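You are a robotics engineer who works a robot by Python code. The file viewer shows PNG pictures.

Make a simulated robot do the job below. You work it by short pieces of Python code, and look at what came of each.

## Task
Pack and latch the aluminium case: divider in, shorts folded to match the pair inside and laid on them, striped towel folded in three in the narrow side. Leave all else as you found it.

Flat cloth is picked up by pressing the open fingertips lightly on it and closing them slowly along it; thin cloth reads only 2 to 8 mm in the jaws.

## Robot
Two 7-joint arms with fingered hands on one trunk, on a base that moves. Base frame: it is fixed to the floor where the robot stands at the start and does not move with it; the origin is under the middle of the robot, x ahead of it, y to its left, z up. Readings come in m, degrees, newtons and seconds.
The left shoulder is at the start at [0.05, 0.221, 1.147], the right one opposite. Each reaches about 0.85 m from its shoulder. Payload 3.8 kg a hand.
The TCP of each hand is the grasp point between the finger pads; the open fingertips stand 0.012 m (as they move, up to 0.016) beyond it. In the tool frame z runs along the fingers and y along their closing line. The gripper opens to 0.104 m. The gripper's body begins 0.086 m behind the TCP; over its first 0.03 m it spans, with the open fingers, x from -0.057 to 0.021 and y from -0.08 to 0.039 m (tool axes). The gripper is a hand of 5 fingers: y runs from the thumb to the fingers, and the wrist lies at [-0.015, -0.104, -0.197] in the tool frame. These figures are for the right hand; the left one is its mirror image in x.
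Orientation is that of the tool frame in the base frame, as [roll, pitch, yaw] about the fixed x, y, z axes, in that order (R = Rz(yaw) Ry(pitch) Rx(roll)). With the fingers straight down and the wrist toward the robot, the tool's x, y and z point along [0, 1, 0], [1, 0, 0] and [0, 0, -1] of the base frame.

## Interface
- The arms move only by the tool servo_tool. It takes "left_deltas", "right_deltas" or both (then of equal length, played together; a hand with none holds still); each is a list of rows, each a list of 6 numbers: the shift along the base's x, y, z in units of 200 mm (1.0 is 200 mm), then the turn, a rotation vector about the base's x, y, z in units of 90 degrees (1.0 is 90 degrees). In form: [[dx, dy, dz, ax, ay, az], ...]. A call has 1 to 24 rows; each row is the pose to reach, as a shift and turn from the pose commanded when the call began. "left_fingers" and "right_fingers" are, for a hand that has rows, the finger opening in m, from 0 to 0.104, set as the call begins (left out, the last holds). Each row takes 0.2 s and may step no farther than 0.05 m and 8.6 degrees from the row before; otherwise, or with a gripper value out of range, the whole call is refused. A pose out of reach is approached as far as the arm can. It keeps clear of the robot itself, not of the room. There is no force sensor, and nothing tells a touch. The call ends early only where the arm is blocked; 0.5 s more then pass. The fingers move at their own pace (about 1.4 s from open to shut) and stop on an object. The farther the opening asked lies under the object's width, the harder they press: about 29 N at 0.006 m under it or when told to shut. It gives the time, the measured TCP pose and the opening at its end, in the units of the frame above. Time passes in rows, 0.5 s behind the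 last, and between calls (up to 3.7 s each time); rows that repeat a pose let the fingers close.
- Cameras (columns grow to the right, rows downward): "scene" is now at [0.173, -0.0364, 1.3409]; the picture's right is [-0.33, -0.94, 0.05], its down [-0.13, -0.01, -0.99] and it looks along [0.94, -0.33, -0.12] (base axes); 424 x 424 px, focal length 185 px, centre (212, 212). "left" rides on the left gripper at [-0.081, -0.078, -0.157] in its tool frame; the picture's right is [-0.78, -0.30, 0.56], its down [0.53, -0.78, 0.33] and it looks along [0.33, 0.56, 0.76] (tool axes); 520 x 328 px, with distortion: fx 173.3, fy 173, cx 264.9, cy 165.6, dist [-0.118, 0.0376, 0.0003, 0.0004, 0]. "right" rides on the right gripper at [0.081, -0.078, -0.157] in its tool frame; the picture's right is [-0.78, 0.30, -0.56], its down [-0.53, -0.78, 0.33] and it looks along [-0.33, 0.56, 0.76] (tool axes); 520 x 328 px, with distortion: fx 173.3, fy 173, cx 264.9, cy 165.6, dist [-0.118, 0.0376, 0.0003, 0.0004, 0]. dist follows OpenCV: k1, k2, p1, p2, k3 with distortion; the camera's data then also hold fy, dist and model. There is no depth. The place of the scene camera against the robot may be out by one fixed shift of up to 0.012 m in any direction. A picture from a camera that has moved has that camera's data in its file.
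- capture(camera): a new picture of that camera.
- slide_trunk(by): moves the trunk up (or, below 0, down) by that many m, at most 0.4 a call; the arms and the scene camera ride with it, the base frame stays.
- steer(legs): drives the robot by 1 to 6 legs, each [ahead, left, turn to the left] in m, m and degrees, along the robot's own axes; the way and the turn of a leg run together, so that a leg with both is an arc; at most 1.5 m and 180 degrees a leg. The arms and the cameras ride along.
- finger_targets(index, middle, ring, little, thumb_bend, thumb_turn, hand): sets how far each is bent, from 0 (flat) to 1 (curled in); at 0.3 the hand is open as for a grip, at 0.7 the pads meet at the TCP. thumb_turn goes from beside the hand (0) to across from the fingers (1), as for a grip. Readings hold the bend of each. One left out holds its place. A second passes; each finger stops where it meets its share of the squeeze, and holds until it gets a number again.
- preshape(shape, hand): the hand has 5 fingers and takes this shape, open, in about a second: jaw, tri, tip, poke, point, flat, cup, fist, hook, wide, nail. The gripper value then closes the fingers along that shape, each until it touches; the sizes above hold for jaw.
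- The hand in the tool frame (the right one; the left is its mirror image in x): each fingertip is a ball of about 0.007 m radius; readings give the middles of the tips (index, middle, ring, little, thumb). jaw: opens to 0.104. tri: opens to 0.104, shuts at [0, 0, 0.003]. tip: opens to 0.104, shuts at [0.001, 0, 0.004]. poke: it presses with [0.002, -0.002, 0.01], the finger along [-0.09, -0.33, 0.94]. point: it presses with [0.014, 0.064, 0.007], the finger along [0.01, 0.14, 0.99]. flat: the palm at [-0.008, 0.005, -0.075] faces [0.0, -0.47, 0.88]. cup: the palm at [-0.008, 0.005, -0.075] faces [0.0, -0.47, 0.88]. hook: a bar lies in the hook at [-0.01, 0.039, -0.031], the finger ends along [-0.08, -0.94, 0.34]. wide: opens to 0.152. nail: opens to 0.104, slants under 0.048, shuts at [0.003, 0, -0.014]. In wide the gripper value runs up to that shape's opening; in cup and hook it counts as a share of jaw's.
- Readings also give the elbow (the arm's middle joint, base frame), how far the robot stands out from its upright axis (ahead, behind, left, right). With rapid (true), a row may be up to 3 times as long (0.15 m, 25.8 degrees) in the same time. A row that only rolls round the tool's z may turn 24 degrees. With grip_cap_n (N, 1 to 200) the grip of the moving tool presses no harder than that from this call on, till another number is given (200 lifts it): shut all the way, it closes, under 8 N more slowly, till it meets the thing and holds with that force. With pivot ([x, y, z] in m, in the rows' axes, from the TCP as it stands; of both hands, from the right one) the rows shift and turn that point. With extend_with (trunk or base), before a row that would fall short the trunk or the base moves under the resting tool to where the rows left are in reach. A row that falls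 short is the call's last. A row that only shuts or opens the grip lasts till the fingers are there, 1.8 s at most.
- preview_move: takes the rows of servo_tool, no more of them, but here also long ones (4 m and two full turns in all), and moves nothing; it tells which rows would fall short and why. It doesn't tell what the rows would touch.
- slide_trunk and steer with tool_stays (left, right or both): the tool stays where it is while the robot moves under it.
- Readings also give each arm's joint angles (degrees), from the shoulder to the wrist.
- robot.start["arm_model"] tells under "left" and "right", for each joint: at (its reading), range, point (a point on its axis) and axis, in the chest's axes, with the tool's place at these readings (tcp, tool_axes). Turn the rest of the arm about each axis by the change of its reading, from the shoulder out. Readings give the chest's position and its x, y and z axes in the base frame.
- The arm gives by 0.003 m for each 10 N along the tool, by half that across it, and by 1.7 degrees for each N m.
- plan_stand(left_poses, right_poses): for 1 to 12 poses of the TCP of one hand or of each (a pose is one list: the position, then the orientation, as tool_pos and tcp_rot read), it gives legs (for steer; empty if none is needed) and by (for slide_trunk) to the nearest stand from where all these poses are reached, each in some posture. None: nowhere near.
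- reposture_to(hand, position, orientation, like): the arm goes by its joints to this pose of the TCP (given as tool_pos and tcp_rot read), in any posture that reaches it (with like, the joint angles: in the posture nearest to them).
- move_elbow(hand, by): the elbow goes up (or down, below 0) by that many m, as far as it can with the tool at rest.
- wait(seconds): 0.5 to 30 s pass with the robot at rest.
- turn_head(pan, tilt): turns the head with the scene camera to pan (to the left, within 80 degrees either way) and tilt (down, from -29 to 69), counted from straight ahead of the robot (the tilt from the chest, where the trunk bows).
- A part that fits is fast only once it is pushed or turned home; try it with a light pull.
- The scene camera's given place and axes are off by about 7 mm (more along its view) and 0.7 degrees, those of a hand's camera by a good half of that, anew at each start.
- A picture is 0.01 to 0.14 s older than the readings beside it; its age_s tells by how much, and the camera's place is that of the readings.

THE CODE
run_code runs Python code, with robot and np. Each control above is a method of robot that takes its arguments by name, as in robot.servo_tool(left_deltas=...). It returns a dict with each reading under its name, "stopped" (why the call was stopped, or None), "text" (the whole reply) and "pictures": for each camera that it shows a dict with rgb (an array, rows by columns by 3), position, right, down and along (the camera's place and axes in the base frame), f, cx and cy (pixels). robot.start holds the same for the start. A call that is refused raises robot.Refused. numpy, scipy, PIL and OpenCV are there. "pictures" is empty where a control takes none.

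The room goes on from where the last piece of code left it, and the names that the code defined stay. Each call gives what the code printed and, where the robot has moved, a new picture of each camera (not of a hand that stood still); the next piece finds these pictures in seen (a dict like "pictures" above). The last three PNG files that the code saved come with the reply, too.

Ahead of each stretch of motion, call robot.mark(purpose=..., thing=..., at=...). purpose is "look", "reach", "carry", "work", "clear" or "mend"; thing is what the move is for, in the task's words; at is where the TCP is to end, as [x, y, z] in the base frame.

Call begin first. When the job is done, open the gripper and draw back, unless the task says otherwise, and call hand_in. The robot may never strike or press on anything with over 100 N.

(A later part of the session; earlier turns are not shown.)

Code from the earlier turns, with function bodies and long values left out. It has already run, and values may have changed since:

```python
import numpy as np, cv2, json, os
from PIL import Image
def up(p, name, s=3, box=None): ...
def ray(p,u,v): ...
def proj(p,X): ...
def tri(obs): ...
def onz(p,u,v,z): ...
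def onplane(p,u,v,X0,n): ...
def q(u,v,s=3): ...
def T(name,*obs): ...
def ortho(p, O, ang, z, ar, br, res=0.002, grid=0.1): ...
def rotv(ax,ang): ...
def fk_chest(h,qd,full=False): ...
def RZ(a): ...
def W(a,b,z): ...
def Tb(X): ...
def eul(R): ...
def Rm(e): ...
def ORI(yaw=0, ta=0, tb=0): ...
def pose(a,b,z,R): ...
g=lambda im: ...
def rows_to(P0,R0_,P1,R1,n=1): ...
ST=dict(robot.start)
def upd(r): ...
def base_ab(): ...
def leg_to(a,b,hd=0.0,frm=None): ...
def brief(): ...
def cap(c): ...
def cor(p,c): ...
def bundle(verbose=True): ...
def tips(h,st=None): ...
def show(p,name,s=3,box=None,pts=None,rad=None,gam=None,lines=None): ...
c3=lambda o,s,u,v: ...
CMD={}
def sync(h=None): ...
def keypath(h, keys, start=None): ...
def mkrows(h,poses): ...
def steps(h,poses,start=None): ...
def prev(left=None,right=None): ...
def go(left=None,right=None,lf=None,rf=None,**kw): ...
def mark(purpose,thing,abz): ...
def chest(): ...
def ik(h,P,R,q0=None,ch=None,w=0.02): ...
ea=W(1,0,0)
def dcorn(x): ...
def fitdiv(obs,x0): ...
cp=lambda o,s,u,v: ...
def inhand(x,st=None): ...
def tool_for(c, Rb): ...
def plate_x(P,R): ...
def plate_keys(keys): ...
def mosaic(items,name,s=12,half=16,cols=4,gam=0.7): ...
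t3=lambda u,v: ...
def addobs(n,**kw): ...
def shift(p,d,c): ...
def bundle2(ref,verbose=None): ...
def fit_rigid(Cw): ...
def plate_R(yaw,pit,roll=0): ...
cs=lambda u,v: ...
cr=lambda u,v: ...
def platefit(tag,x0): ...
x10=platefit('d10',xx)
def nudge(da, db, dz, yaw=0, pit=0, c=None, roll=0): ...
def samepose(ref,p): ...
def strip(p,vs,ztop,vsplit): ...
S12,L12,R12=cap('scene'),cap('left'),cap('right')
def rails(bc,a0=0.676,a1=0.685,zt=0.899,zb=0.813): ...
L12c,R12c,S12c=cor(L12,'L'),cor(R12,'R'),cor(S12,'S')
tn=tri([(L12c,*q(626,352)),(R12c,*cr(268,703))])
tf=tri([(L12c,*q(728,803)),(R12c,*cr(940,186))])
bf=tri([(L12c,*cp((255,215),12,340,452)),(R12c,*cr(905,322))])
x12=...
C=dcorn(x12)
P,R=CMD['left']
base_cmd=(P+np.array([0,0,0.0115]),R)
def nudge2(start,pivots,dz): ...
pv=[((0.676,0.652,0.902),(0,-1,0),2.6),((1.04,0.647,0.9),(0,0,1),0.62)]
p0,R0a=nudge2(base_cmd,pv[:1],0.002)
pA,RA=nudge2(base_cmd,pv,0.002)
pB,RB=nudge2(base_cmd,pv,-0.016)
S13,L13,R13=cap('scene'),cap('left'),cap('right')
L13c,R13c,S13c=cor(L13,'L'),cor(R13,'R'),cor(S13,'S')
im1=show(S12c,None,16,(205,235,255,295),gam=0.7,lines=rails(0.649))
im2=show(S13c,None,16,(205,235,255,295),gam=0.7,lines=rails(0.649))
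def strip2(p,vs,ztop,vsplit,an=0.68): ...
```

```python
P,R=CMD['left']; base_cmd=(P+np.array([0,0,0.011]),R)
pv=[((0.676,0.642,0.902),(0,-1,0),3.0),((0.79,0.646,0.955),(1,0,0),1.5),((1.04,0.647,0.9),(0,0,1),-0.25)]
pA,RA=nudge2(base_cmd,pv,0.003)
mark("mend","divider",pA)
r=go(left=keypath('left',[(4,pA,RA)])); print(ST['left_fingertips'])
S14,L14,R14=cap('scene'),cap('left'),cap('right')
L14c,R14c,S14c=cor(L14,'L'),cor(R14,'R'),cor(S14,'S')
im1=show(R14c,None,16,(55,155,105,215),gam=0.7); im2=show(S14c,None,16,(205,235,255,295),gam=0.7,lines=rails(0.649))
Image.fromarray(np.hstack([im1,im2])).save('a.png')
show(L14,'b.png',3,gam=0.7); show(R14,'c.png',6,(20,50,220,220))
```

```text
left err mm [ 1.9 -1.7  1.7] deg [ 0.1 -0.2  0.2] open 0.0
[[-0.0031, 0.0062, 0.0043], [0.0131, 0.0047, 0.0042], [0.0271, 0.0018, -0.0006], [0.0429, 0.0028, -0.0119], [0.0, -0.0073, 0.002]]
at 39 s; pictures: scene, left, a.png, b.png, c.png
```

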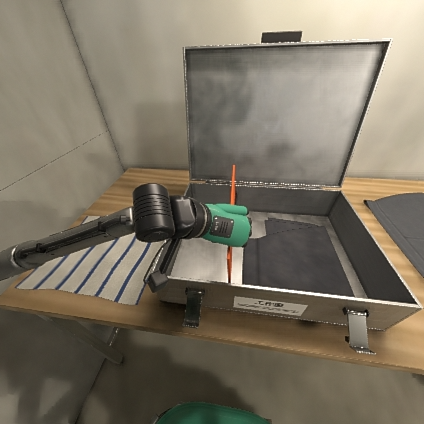

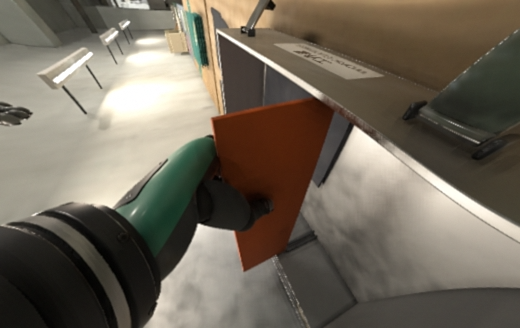

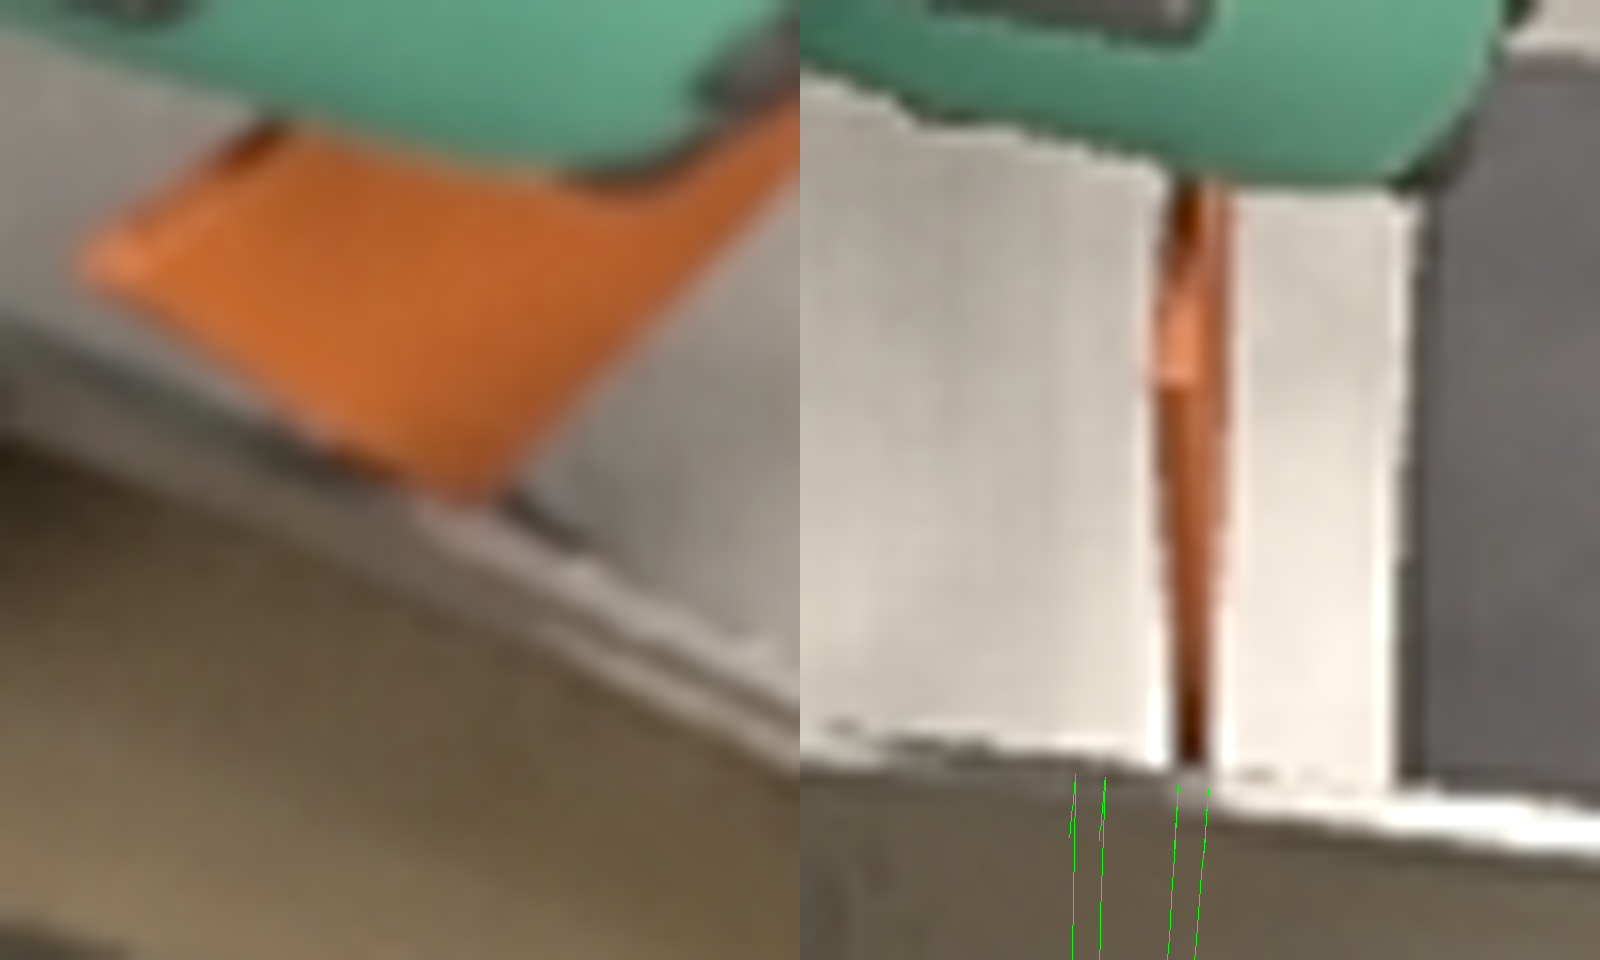

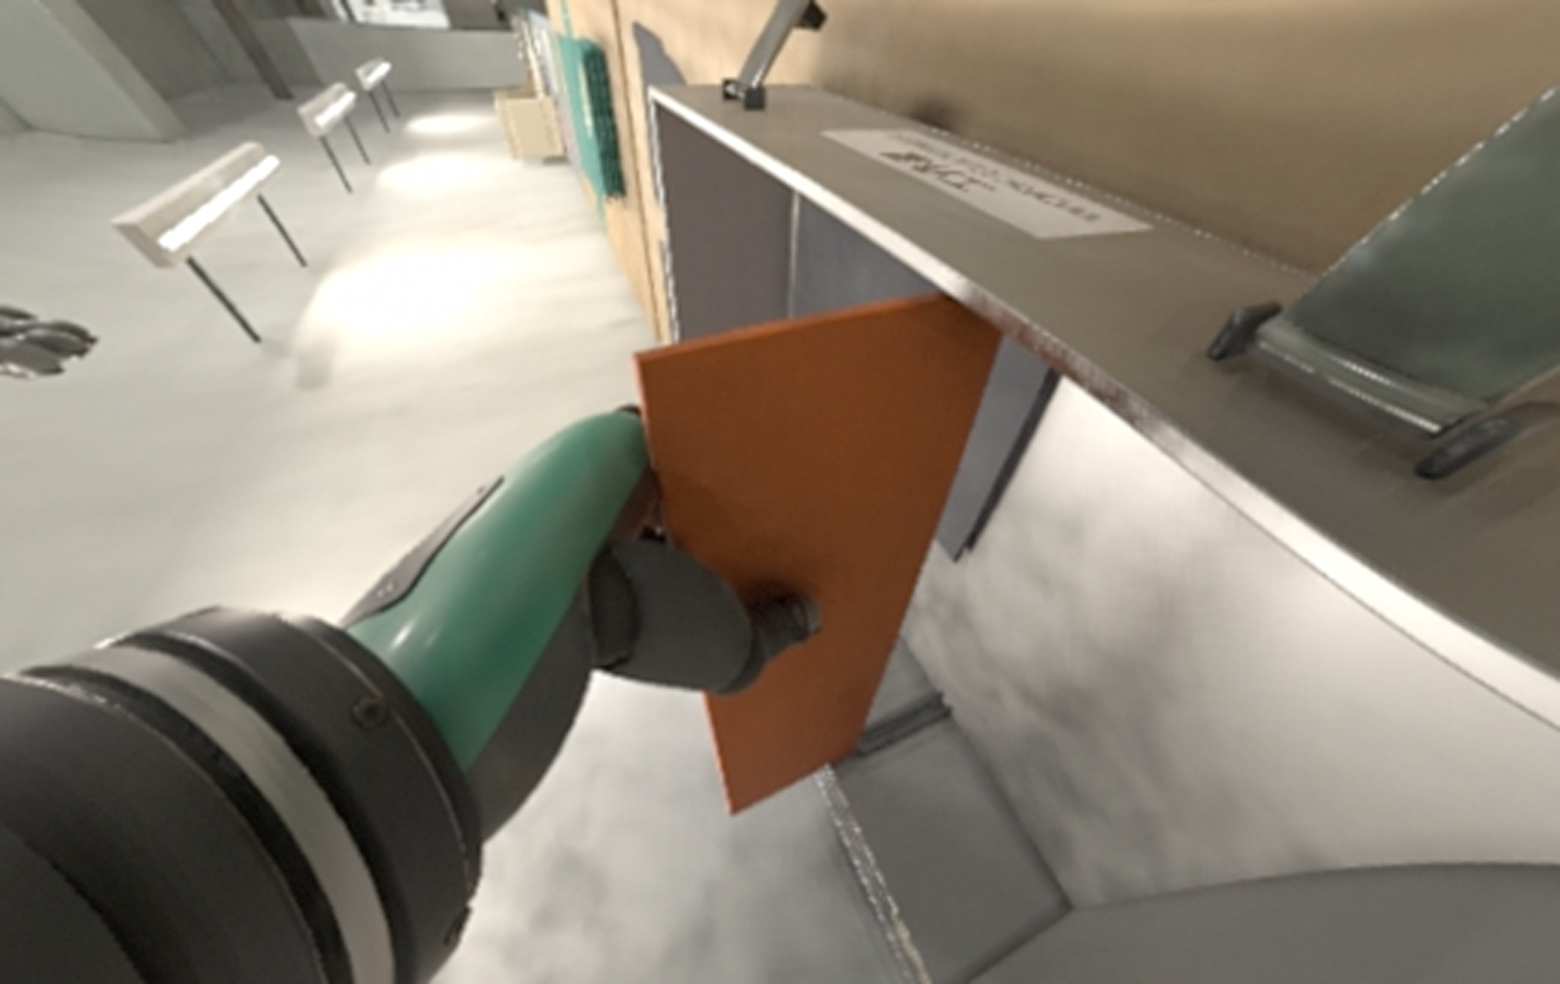

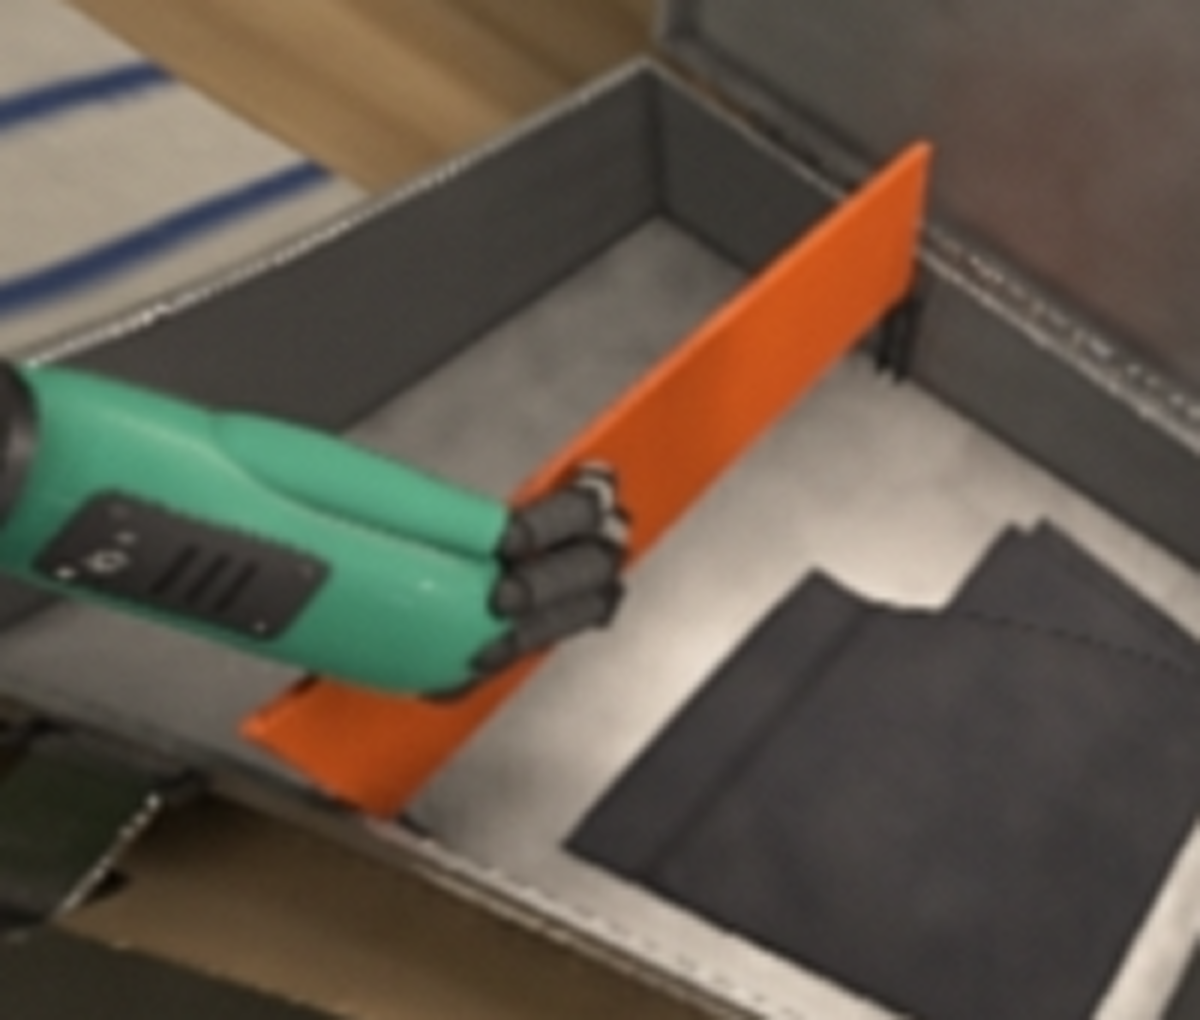

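```python
x14=fitdiv([(L14c,0,q(635,355)),(R14c,0,cr(240,732)),(S14c,0,cp((205,235),16,1178-800,385)),(L14c,3,q(732,814)),(R14c,3,cr(926,141)),(S14c,3,(233.8,164.5)),(L14c,2,q(857,748)),(R14c,2,cr(911,291)),(R14c,1,cp((55,155),16,462,512))],x12)
C=dcorn(x14); print(Tb(C))
strip2(S14c,(167,172,180,190,198),1.008,254)
for u,v in (cp((205,235),16,1178-800,395),cp((205,235),16,1190-800,755)): print(Tb(onplane(S14c,u,v,W(0.676,0,0),ea)))
brief()
show(L14c,'b.png',10,(255,215,335,280),gam=0.6,lines=rails(0.6465,1.042,1.034)+[list(C)+[C[0]]])
```

```text
res [ 0.  -0.6  0.4 -0.6 -0.8 -0.7  0.7 -0.3 -0.   0.1 -0.3 -0.4 -0.5 -0.6 -0.2 -1.2 -0.2  0. ]
[[0.6749 0.6482 1.0058]
 [0.6748 0.6405 0.9021]
 [1.0397 0.6462 0.9012]
 [1.0399 0.6539 1.0049]]
167 233.46 [1.0135 0.6529 1.008 ] | 172 233.22 [0.9813 0.6521 1.008 ] | 180 232.78 [0.9352 0.6512 1.008 ] | 190 232.51 [0.8851 0.6495 1.008 ] | 198 232.24 [0.8499 0.6485 1.008 ] | 
[0.676  0.6467 1.0005]
[0.676  0.6427 0.9236]
t 39.4 stopped None base [ 0.309  0.632 -0.1  ] chest [0.3196 0.6321 1.152 ] trunk [-0.224, 0.232]
left [0.7851 0.6468 0.9653] y [-0.127 -0.985 -0.114] z [ 0.756 -0.022 -0.654] open 0.0 q [63.4, 47.6, -60.6, 130.4, 49.5, -57.5, -38.6] elb [0.55 1.05 1.03]
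right [0.7119 0.3735 1.2748] y [ 1.    -0.003 -0.003] z [-0.003 -0.002 -1.   ] open 0.1033 q [119.6, 59.7, -52.3, 107.8, -90.2, 115.3, -134.6] elb [0.51 0.17 1.23]
at 39 s; pictures: b.png
```

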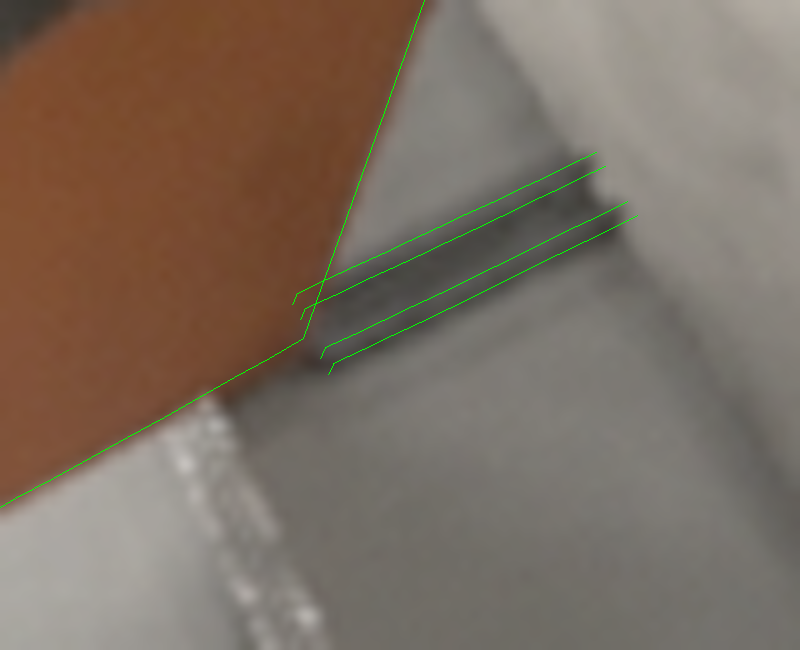

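```python
pv=[((0.86,0.6435,0.902),(1,0,0),3.2),((1.04,0.6462,0.9),(0,0,1),-0.75)]
P,R=CMD['left']
p0,R0a=nudge2((P+W(0.003,0,0),R),[],0.005)
pA,RA=nudge2((P+W(0.003,0,0),R),pv,0.006)
mark("mend","divider",pA)
r=go(left=keypath('left',[(2,p0,R0a),(5,pA,RA)])); print(ST['left_fingertips'])
def look_div(n):
    S,L,R=cap('scene'),cap('left'),cap('right'); Lc,Rc,Sc=cor(L,'L'),cor(R,'R'),cor(S,'S')
    im1=show(Rc,None,16,(55,155,105,215),gam=0.7); im2=show(Sc,None,16,(205,235,255,295),gam=0.7,lines=rails(0.647))
    Image.fromarray(np.hstack([im1,im2])).save('a.png')
    im1=show(Lc,None,10,(235,215,325,285),gam=0.6); im2=show(Sc,None,10,(205,150,265,220),gam=0.7)
    Image.fromarray(np.hstack([im1,im2])).save('b.png'); show(Rc,'c.png',6,(20,50,220,220))
    return Sc,Lc,Rc
S15c,L15c,R15c=look_div(15); strip2(S15c,(167,172,180,190,198),1.012,254)
```

```text
left err mm [ 0.3 -1.  -0.3] deg [ 0.1 -0.1  0.1] open 0.0
[[-0.0031, 0.0062, 0.0043], [0.0122, 0.0042, 0.0037], [0.0271, 0.0018, -0.0006], [0.0429, 0.0028, -0.0119], [0.0, -0.0073, 0.002]]
167 232.06 [1.0058 0.6571 1.012 ] | 172 231.97 [0.9741 0.6558 1.012 ] | 180 231.85 [0.9286 0.6538 1.012 ] | 190 231.71 [0.8791 0.6516 1.012 ] | 198 231.68 [0.8445 0.6499 1.012 ] |
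at 41 s; pictures: scene, left, a.png, b.png, c.png
```

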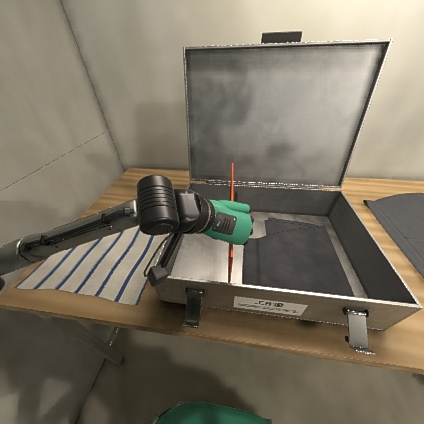

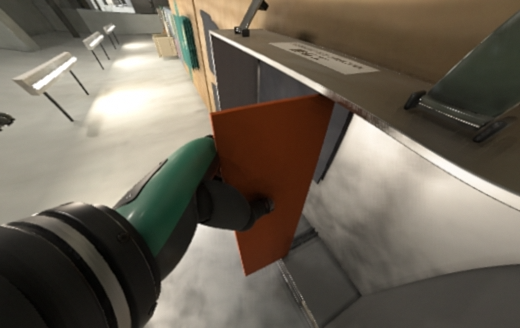

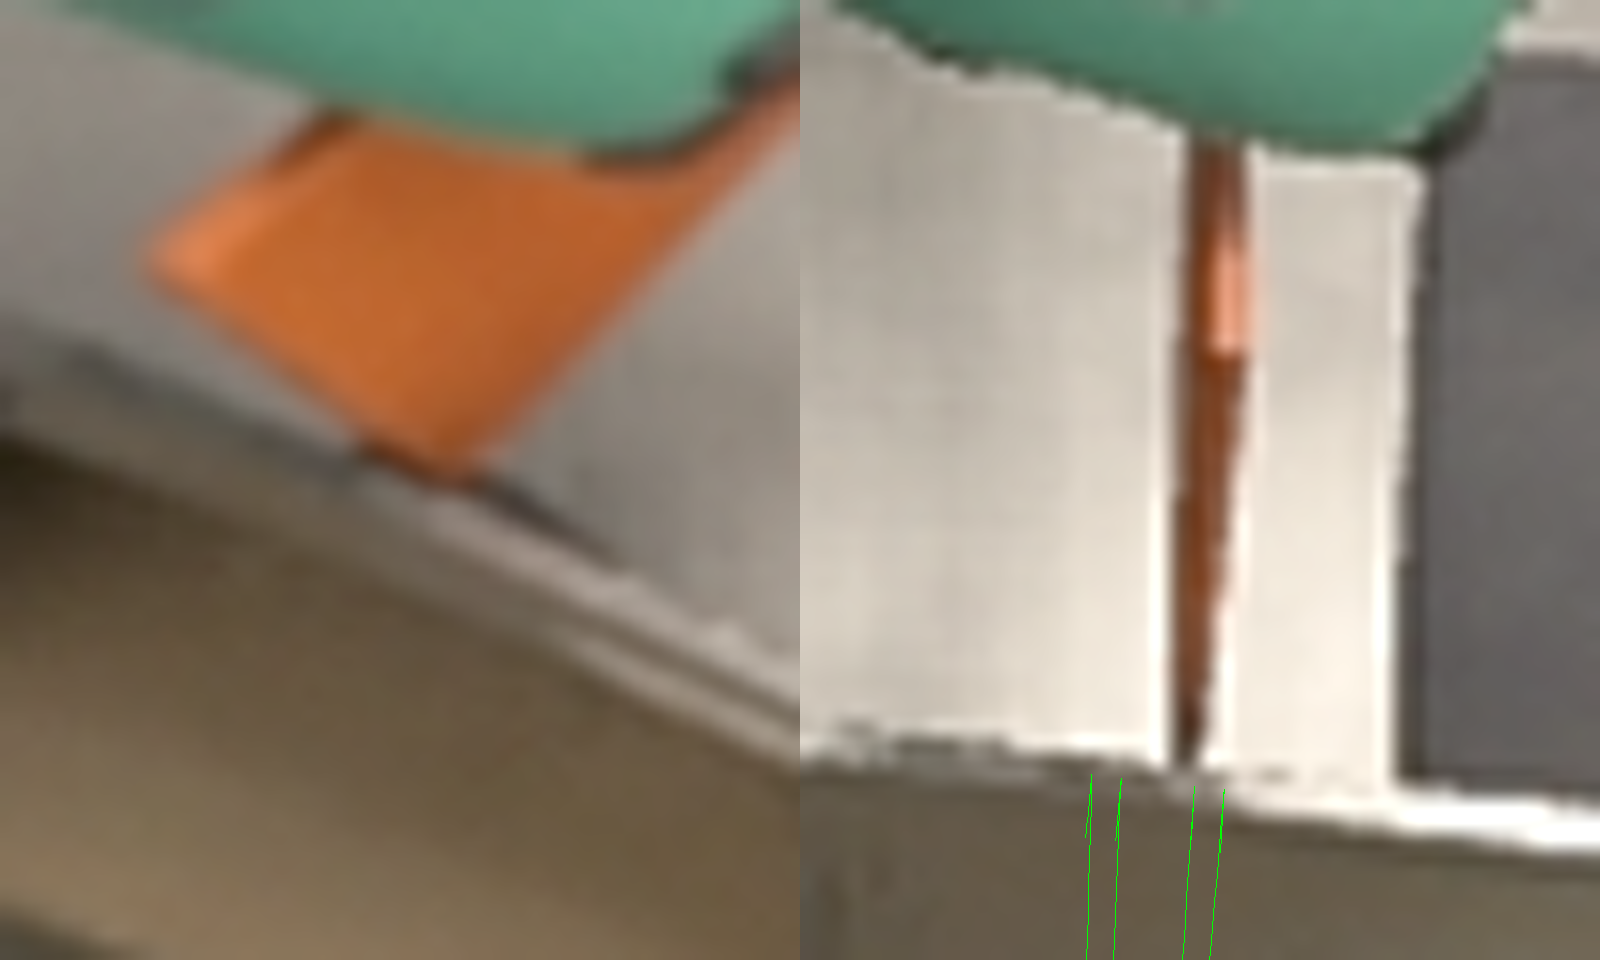

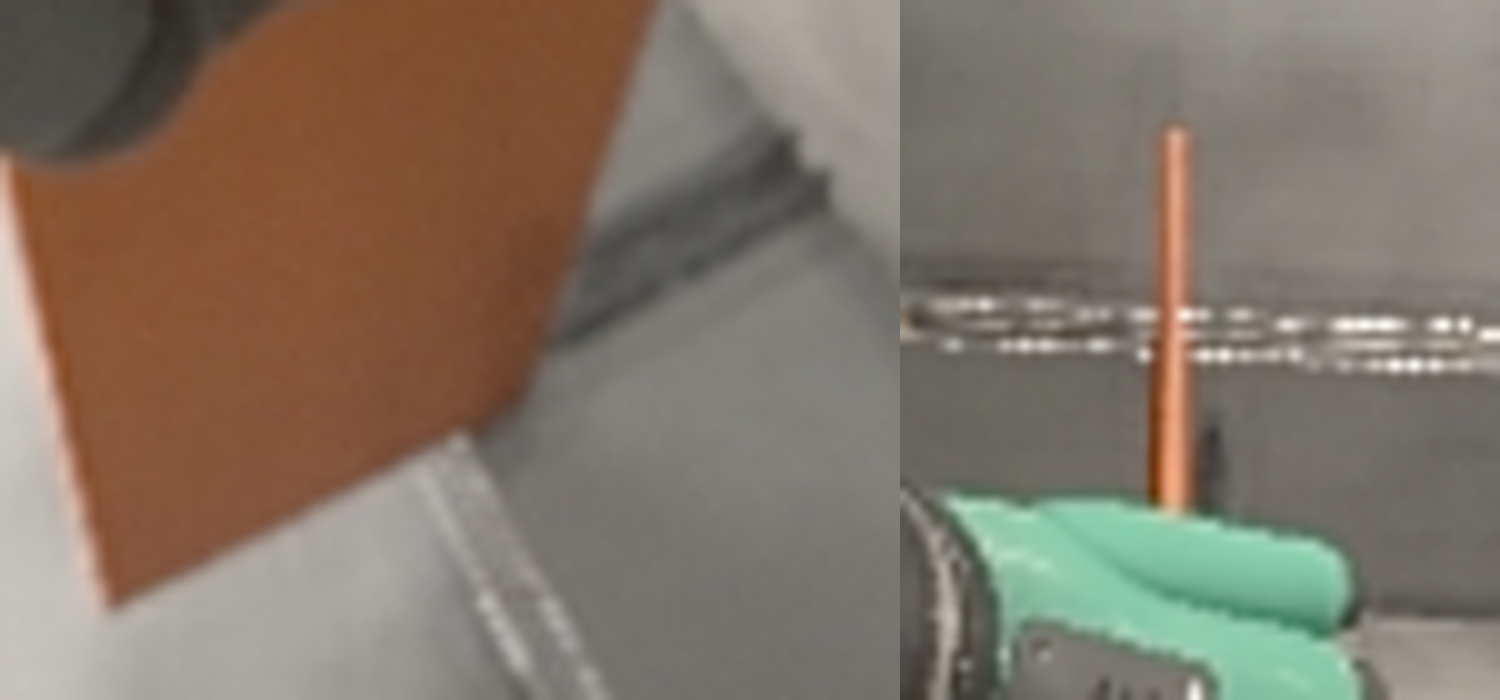

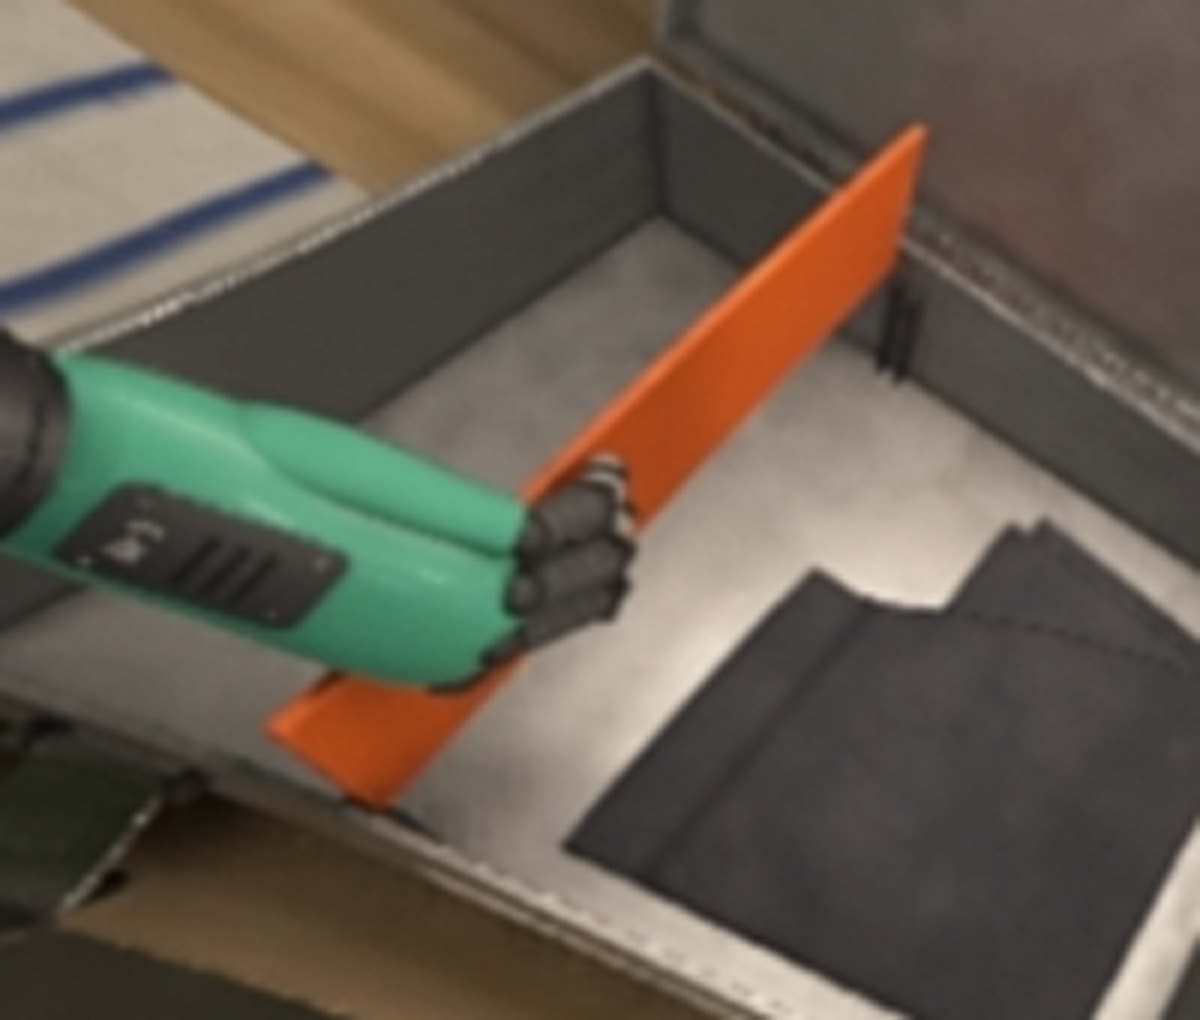

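```python
x15=fitdiv([(L15c,0,q(637,339)),(R15c,0,cr(264,731)),(S15c,0,cp((205,235),16,1228-800,352)),(L15c,3,cp((235,215),10,108,610)),(R15c,3,cr(922,124)),(S15c,3,cp((205,150),10,1177-900,124)),(L15c,2,cp((235,215),10,525,398)),(R15c,2,cr(894,268)),(R15c,1,cp((55,155),16,450,490))],x14)
C=dcorn(x15); print(Tb(C))
for u,v in (cp((205,235),16,1228-800,362),cp((205,235),16,1188-800,755)): print(Tb(onplane(S15c,u,v,W(0.677,0,0),ea)))
print('far top',Tb(onplane(S15c,232.1,163,W(1.04,0,0),ea)),'right rail',Tb(onplane(S15c,*cp((205,150),10,1213-900,450),W(1.038,0,0),ea)))
```

```text
res [-0.1 -0.3  0.5 -0.2 -0.8 -0.1  0.1  0.1 -0.2  0.2 -0.2  0.3 -0.2 -0.8 -0.1 -1.1 -0.1 -0.4]
[[0.6765 0.643  1.0085]
 [0.6772 0.6434 0.9045]
 [1.0418 0.6593 0.907 ]
 [1.0411 0.6589 1.011 ]]
[0.677  0.6416 1.0058]
[0.677  0.6431 0.9213]
far top [1.04   0.6586 1.0087] right rail [1.038  0.6393 0.8871]
at 41 s; pictures: none, as the robot has not moved
```

```python
pA,RA=nudge2(CMD['left'],[((0.764,0.647,0.9),(0,0,1),-2.6)],0.0)
mark("mend","divider",pA)
r=go(left=keypath('left',[(3,pA,RA)])); print(ST['left_fingertips'])
S16c,L16c,R16c=look_div(16); strip2(S16c,(167,172,180,190,198),1.01,254)
```

```text
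left err mm [ 1.1 -1.3  1.1] deg [ 0.1 -0.1 -0.1] open 0.0
[[-0.0031, 0.0062, 0.0043], [0.0122, 0.0042, 0.0037], [0.0271, 0.0018, -0.0006], [0.0429, 0.0028, -0.0119], [0.0, -0.0073, 0.002]]
167 236.48 [1.011  0.6436 1.01  ] | 172 236.01 [0.9789 0.644  1.01  ] | 180 235.42 [0.9329 0.644  1.01  ] | 190 234.48 [0.8828 0.6446 1.01  ] | 198 233.66 [0.8477 0.6452 1.01  ] |
at 42 s; pictures: scene, a.png, b.png, c.png
```

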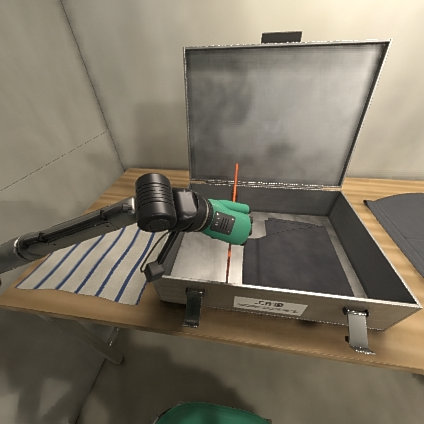

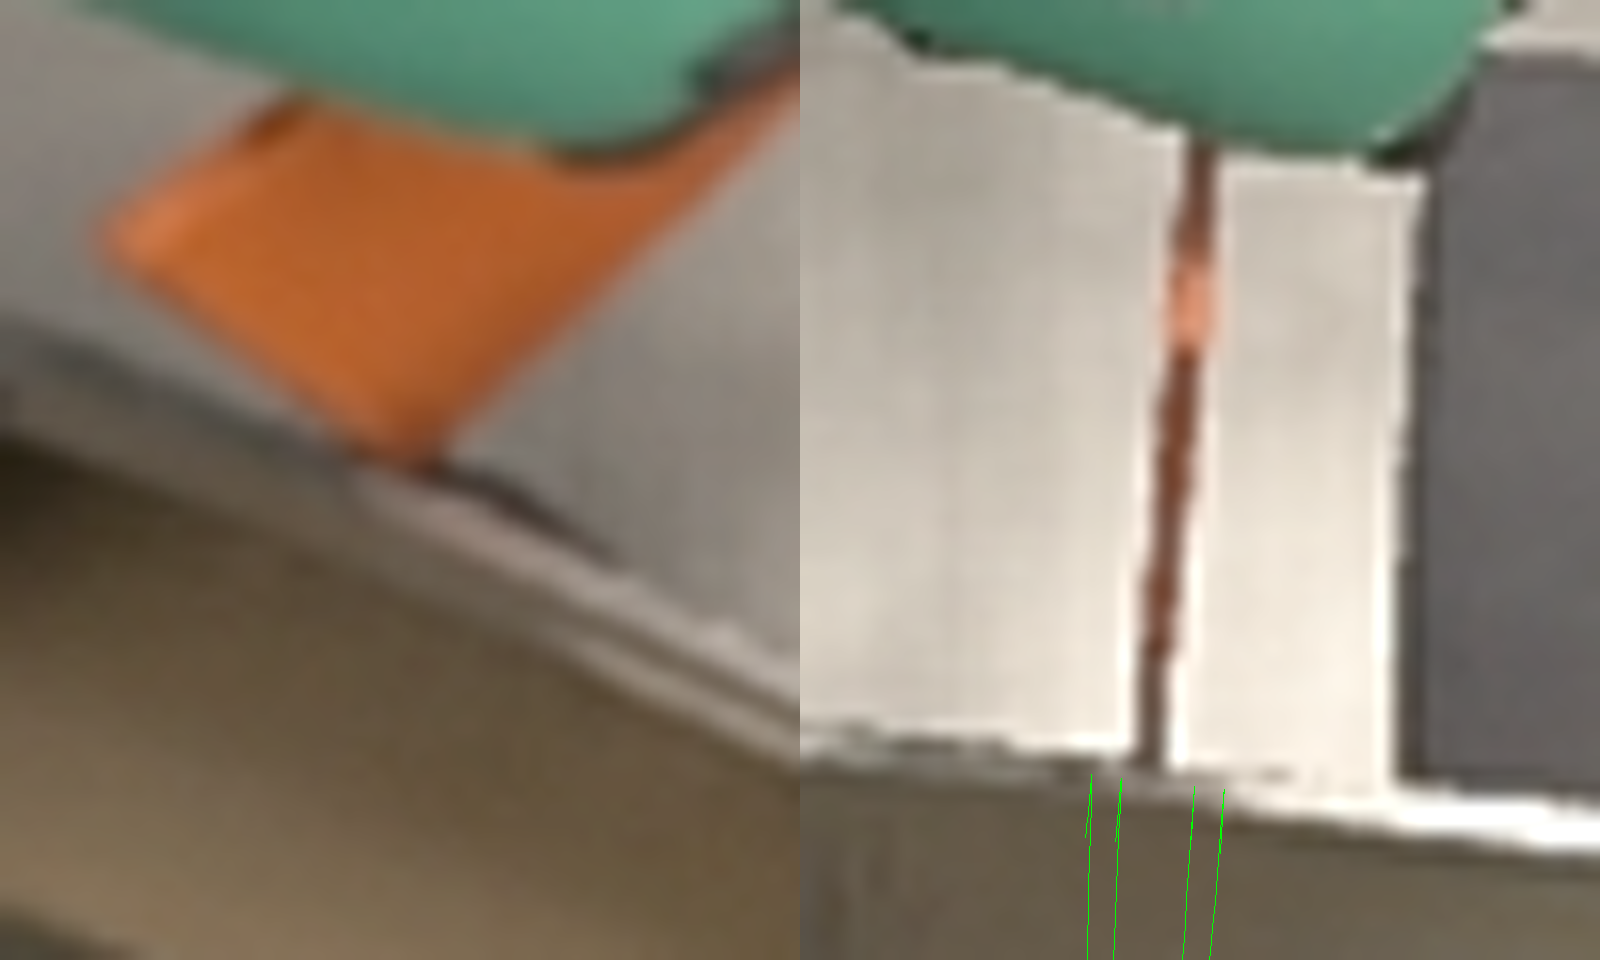

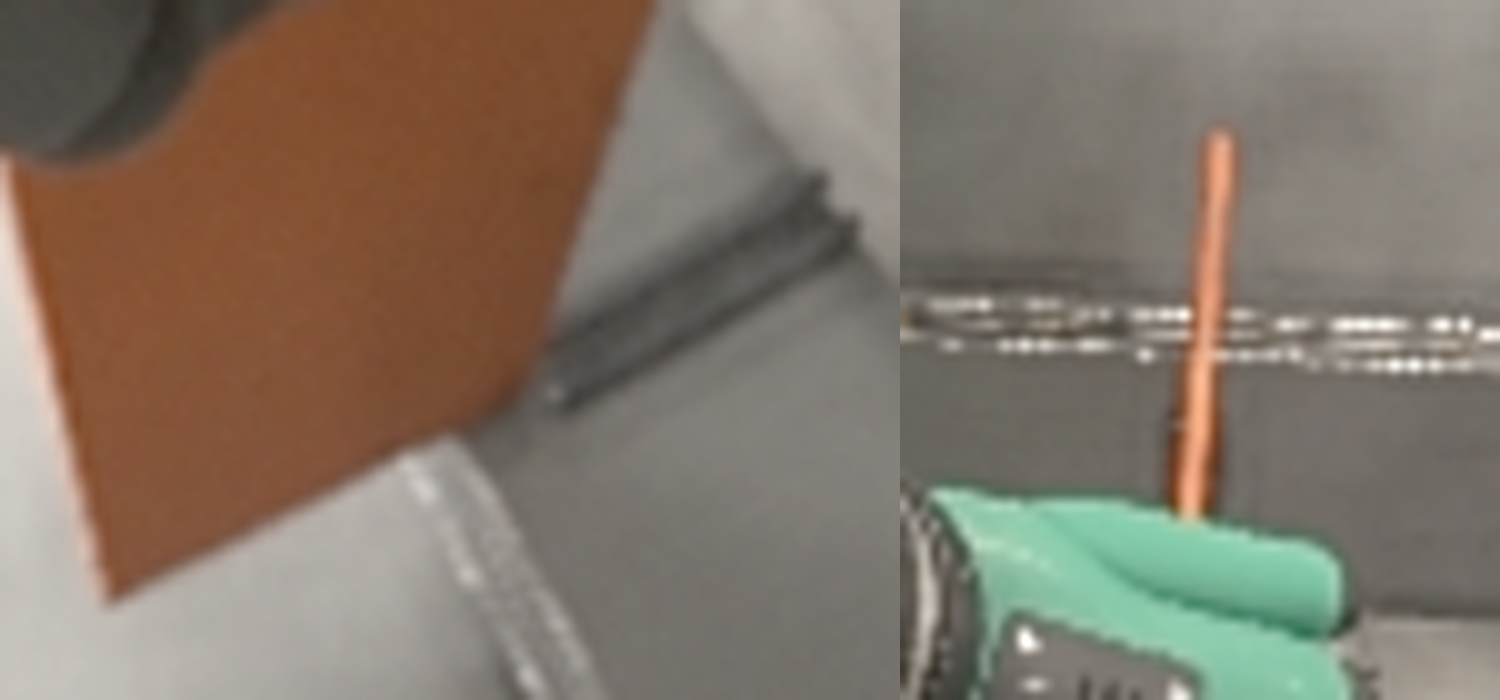

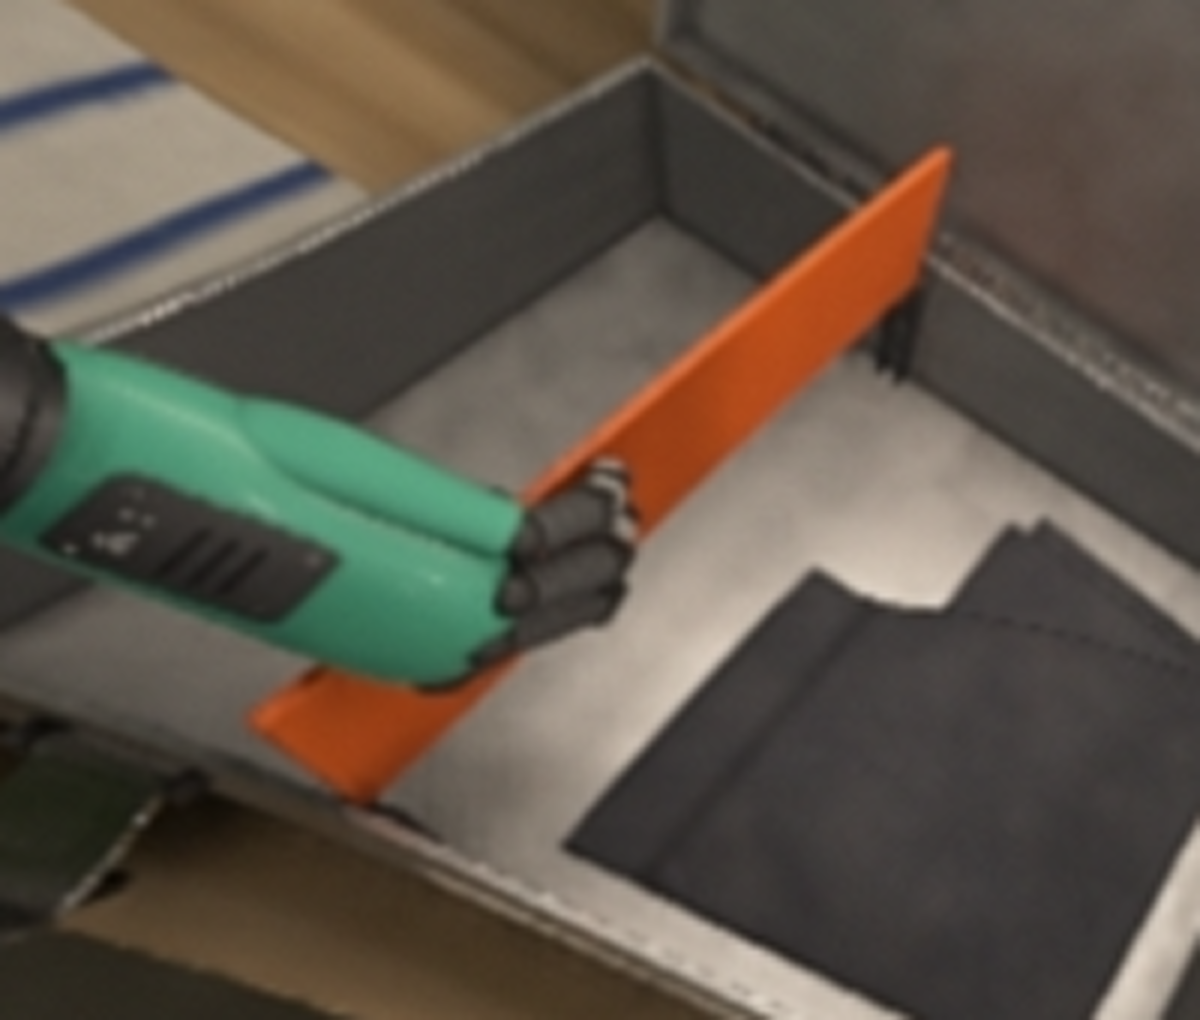

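```python
st0=CMD['left']; pv=[((0.82,0.647,0.9),(0,0,1),0.42)]
pA,RA=nudge2(st0,pv,-0.001); pB,RB=nudge2(st0,pv,-0.016)
mark("carry","divider",pB)
r=go(left=keypath('left',[(2,pA,RA),(5,pB,RB)]))
ez=ST['left_tool_pos'][2]-pB[2]
S17c,L17c,R17c=look_div(17)
```

```text
left err mm [-0.2 -2.1  0.4] deg [0.1 0.1 0.1] open 0.0
at 43 s; pictures: scene, left, a.png, b.png, c.png
```

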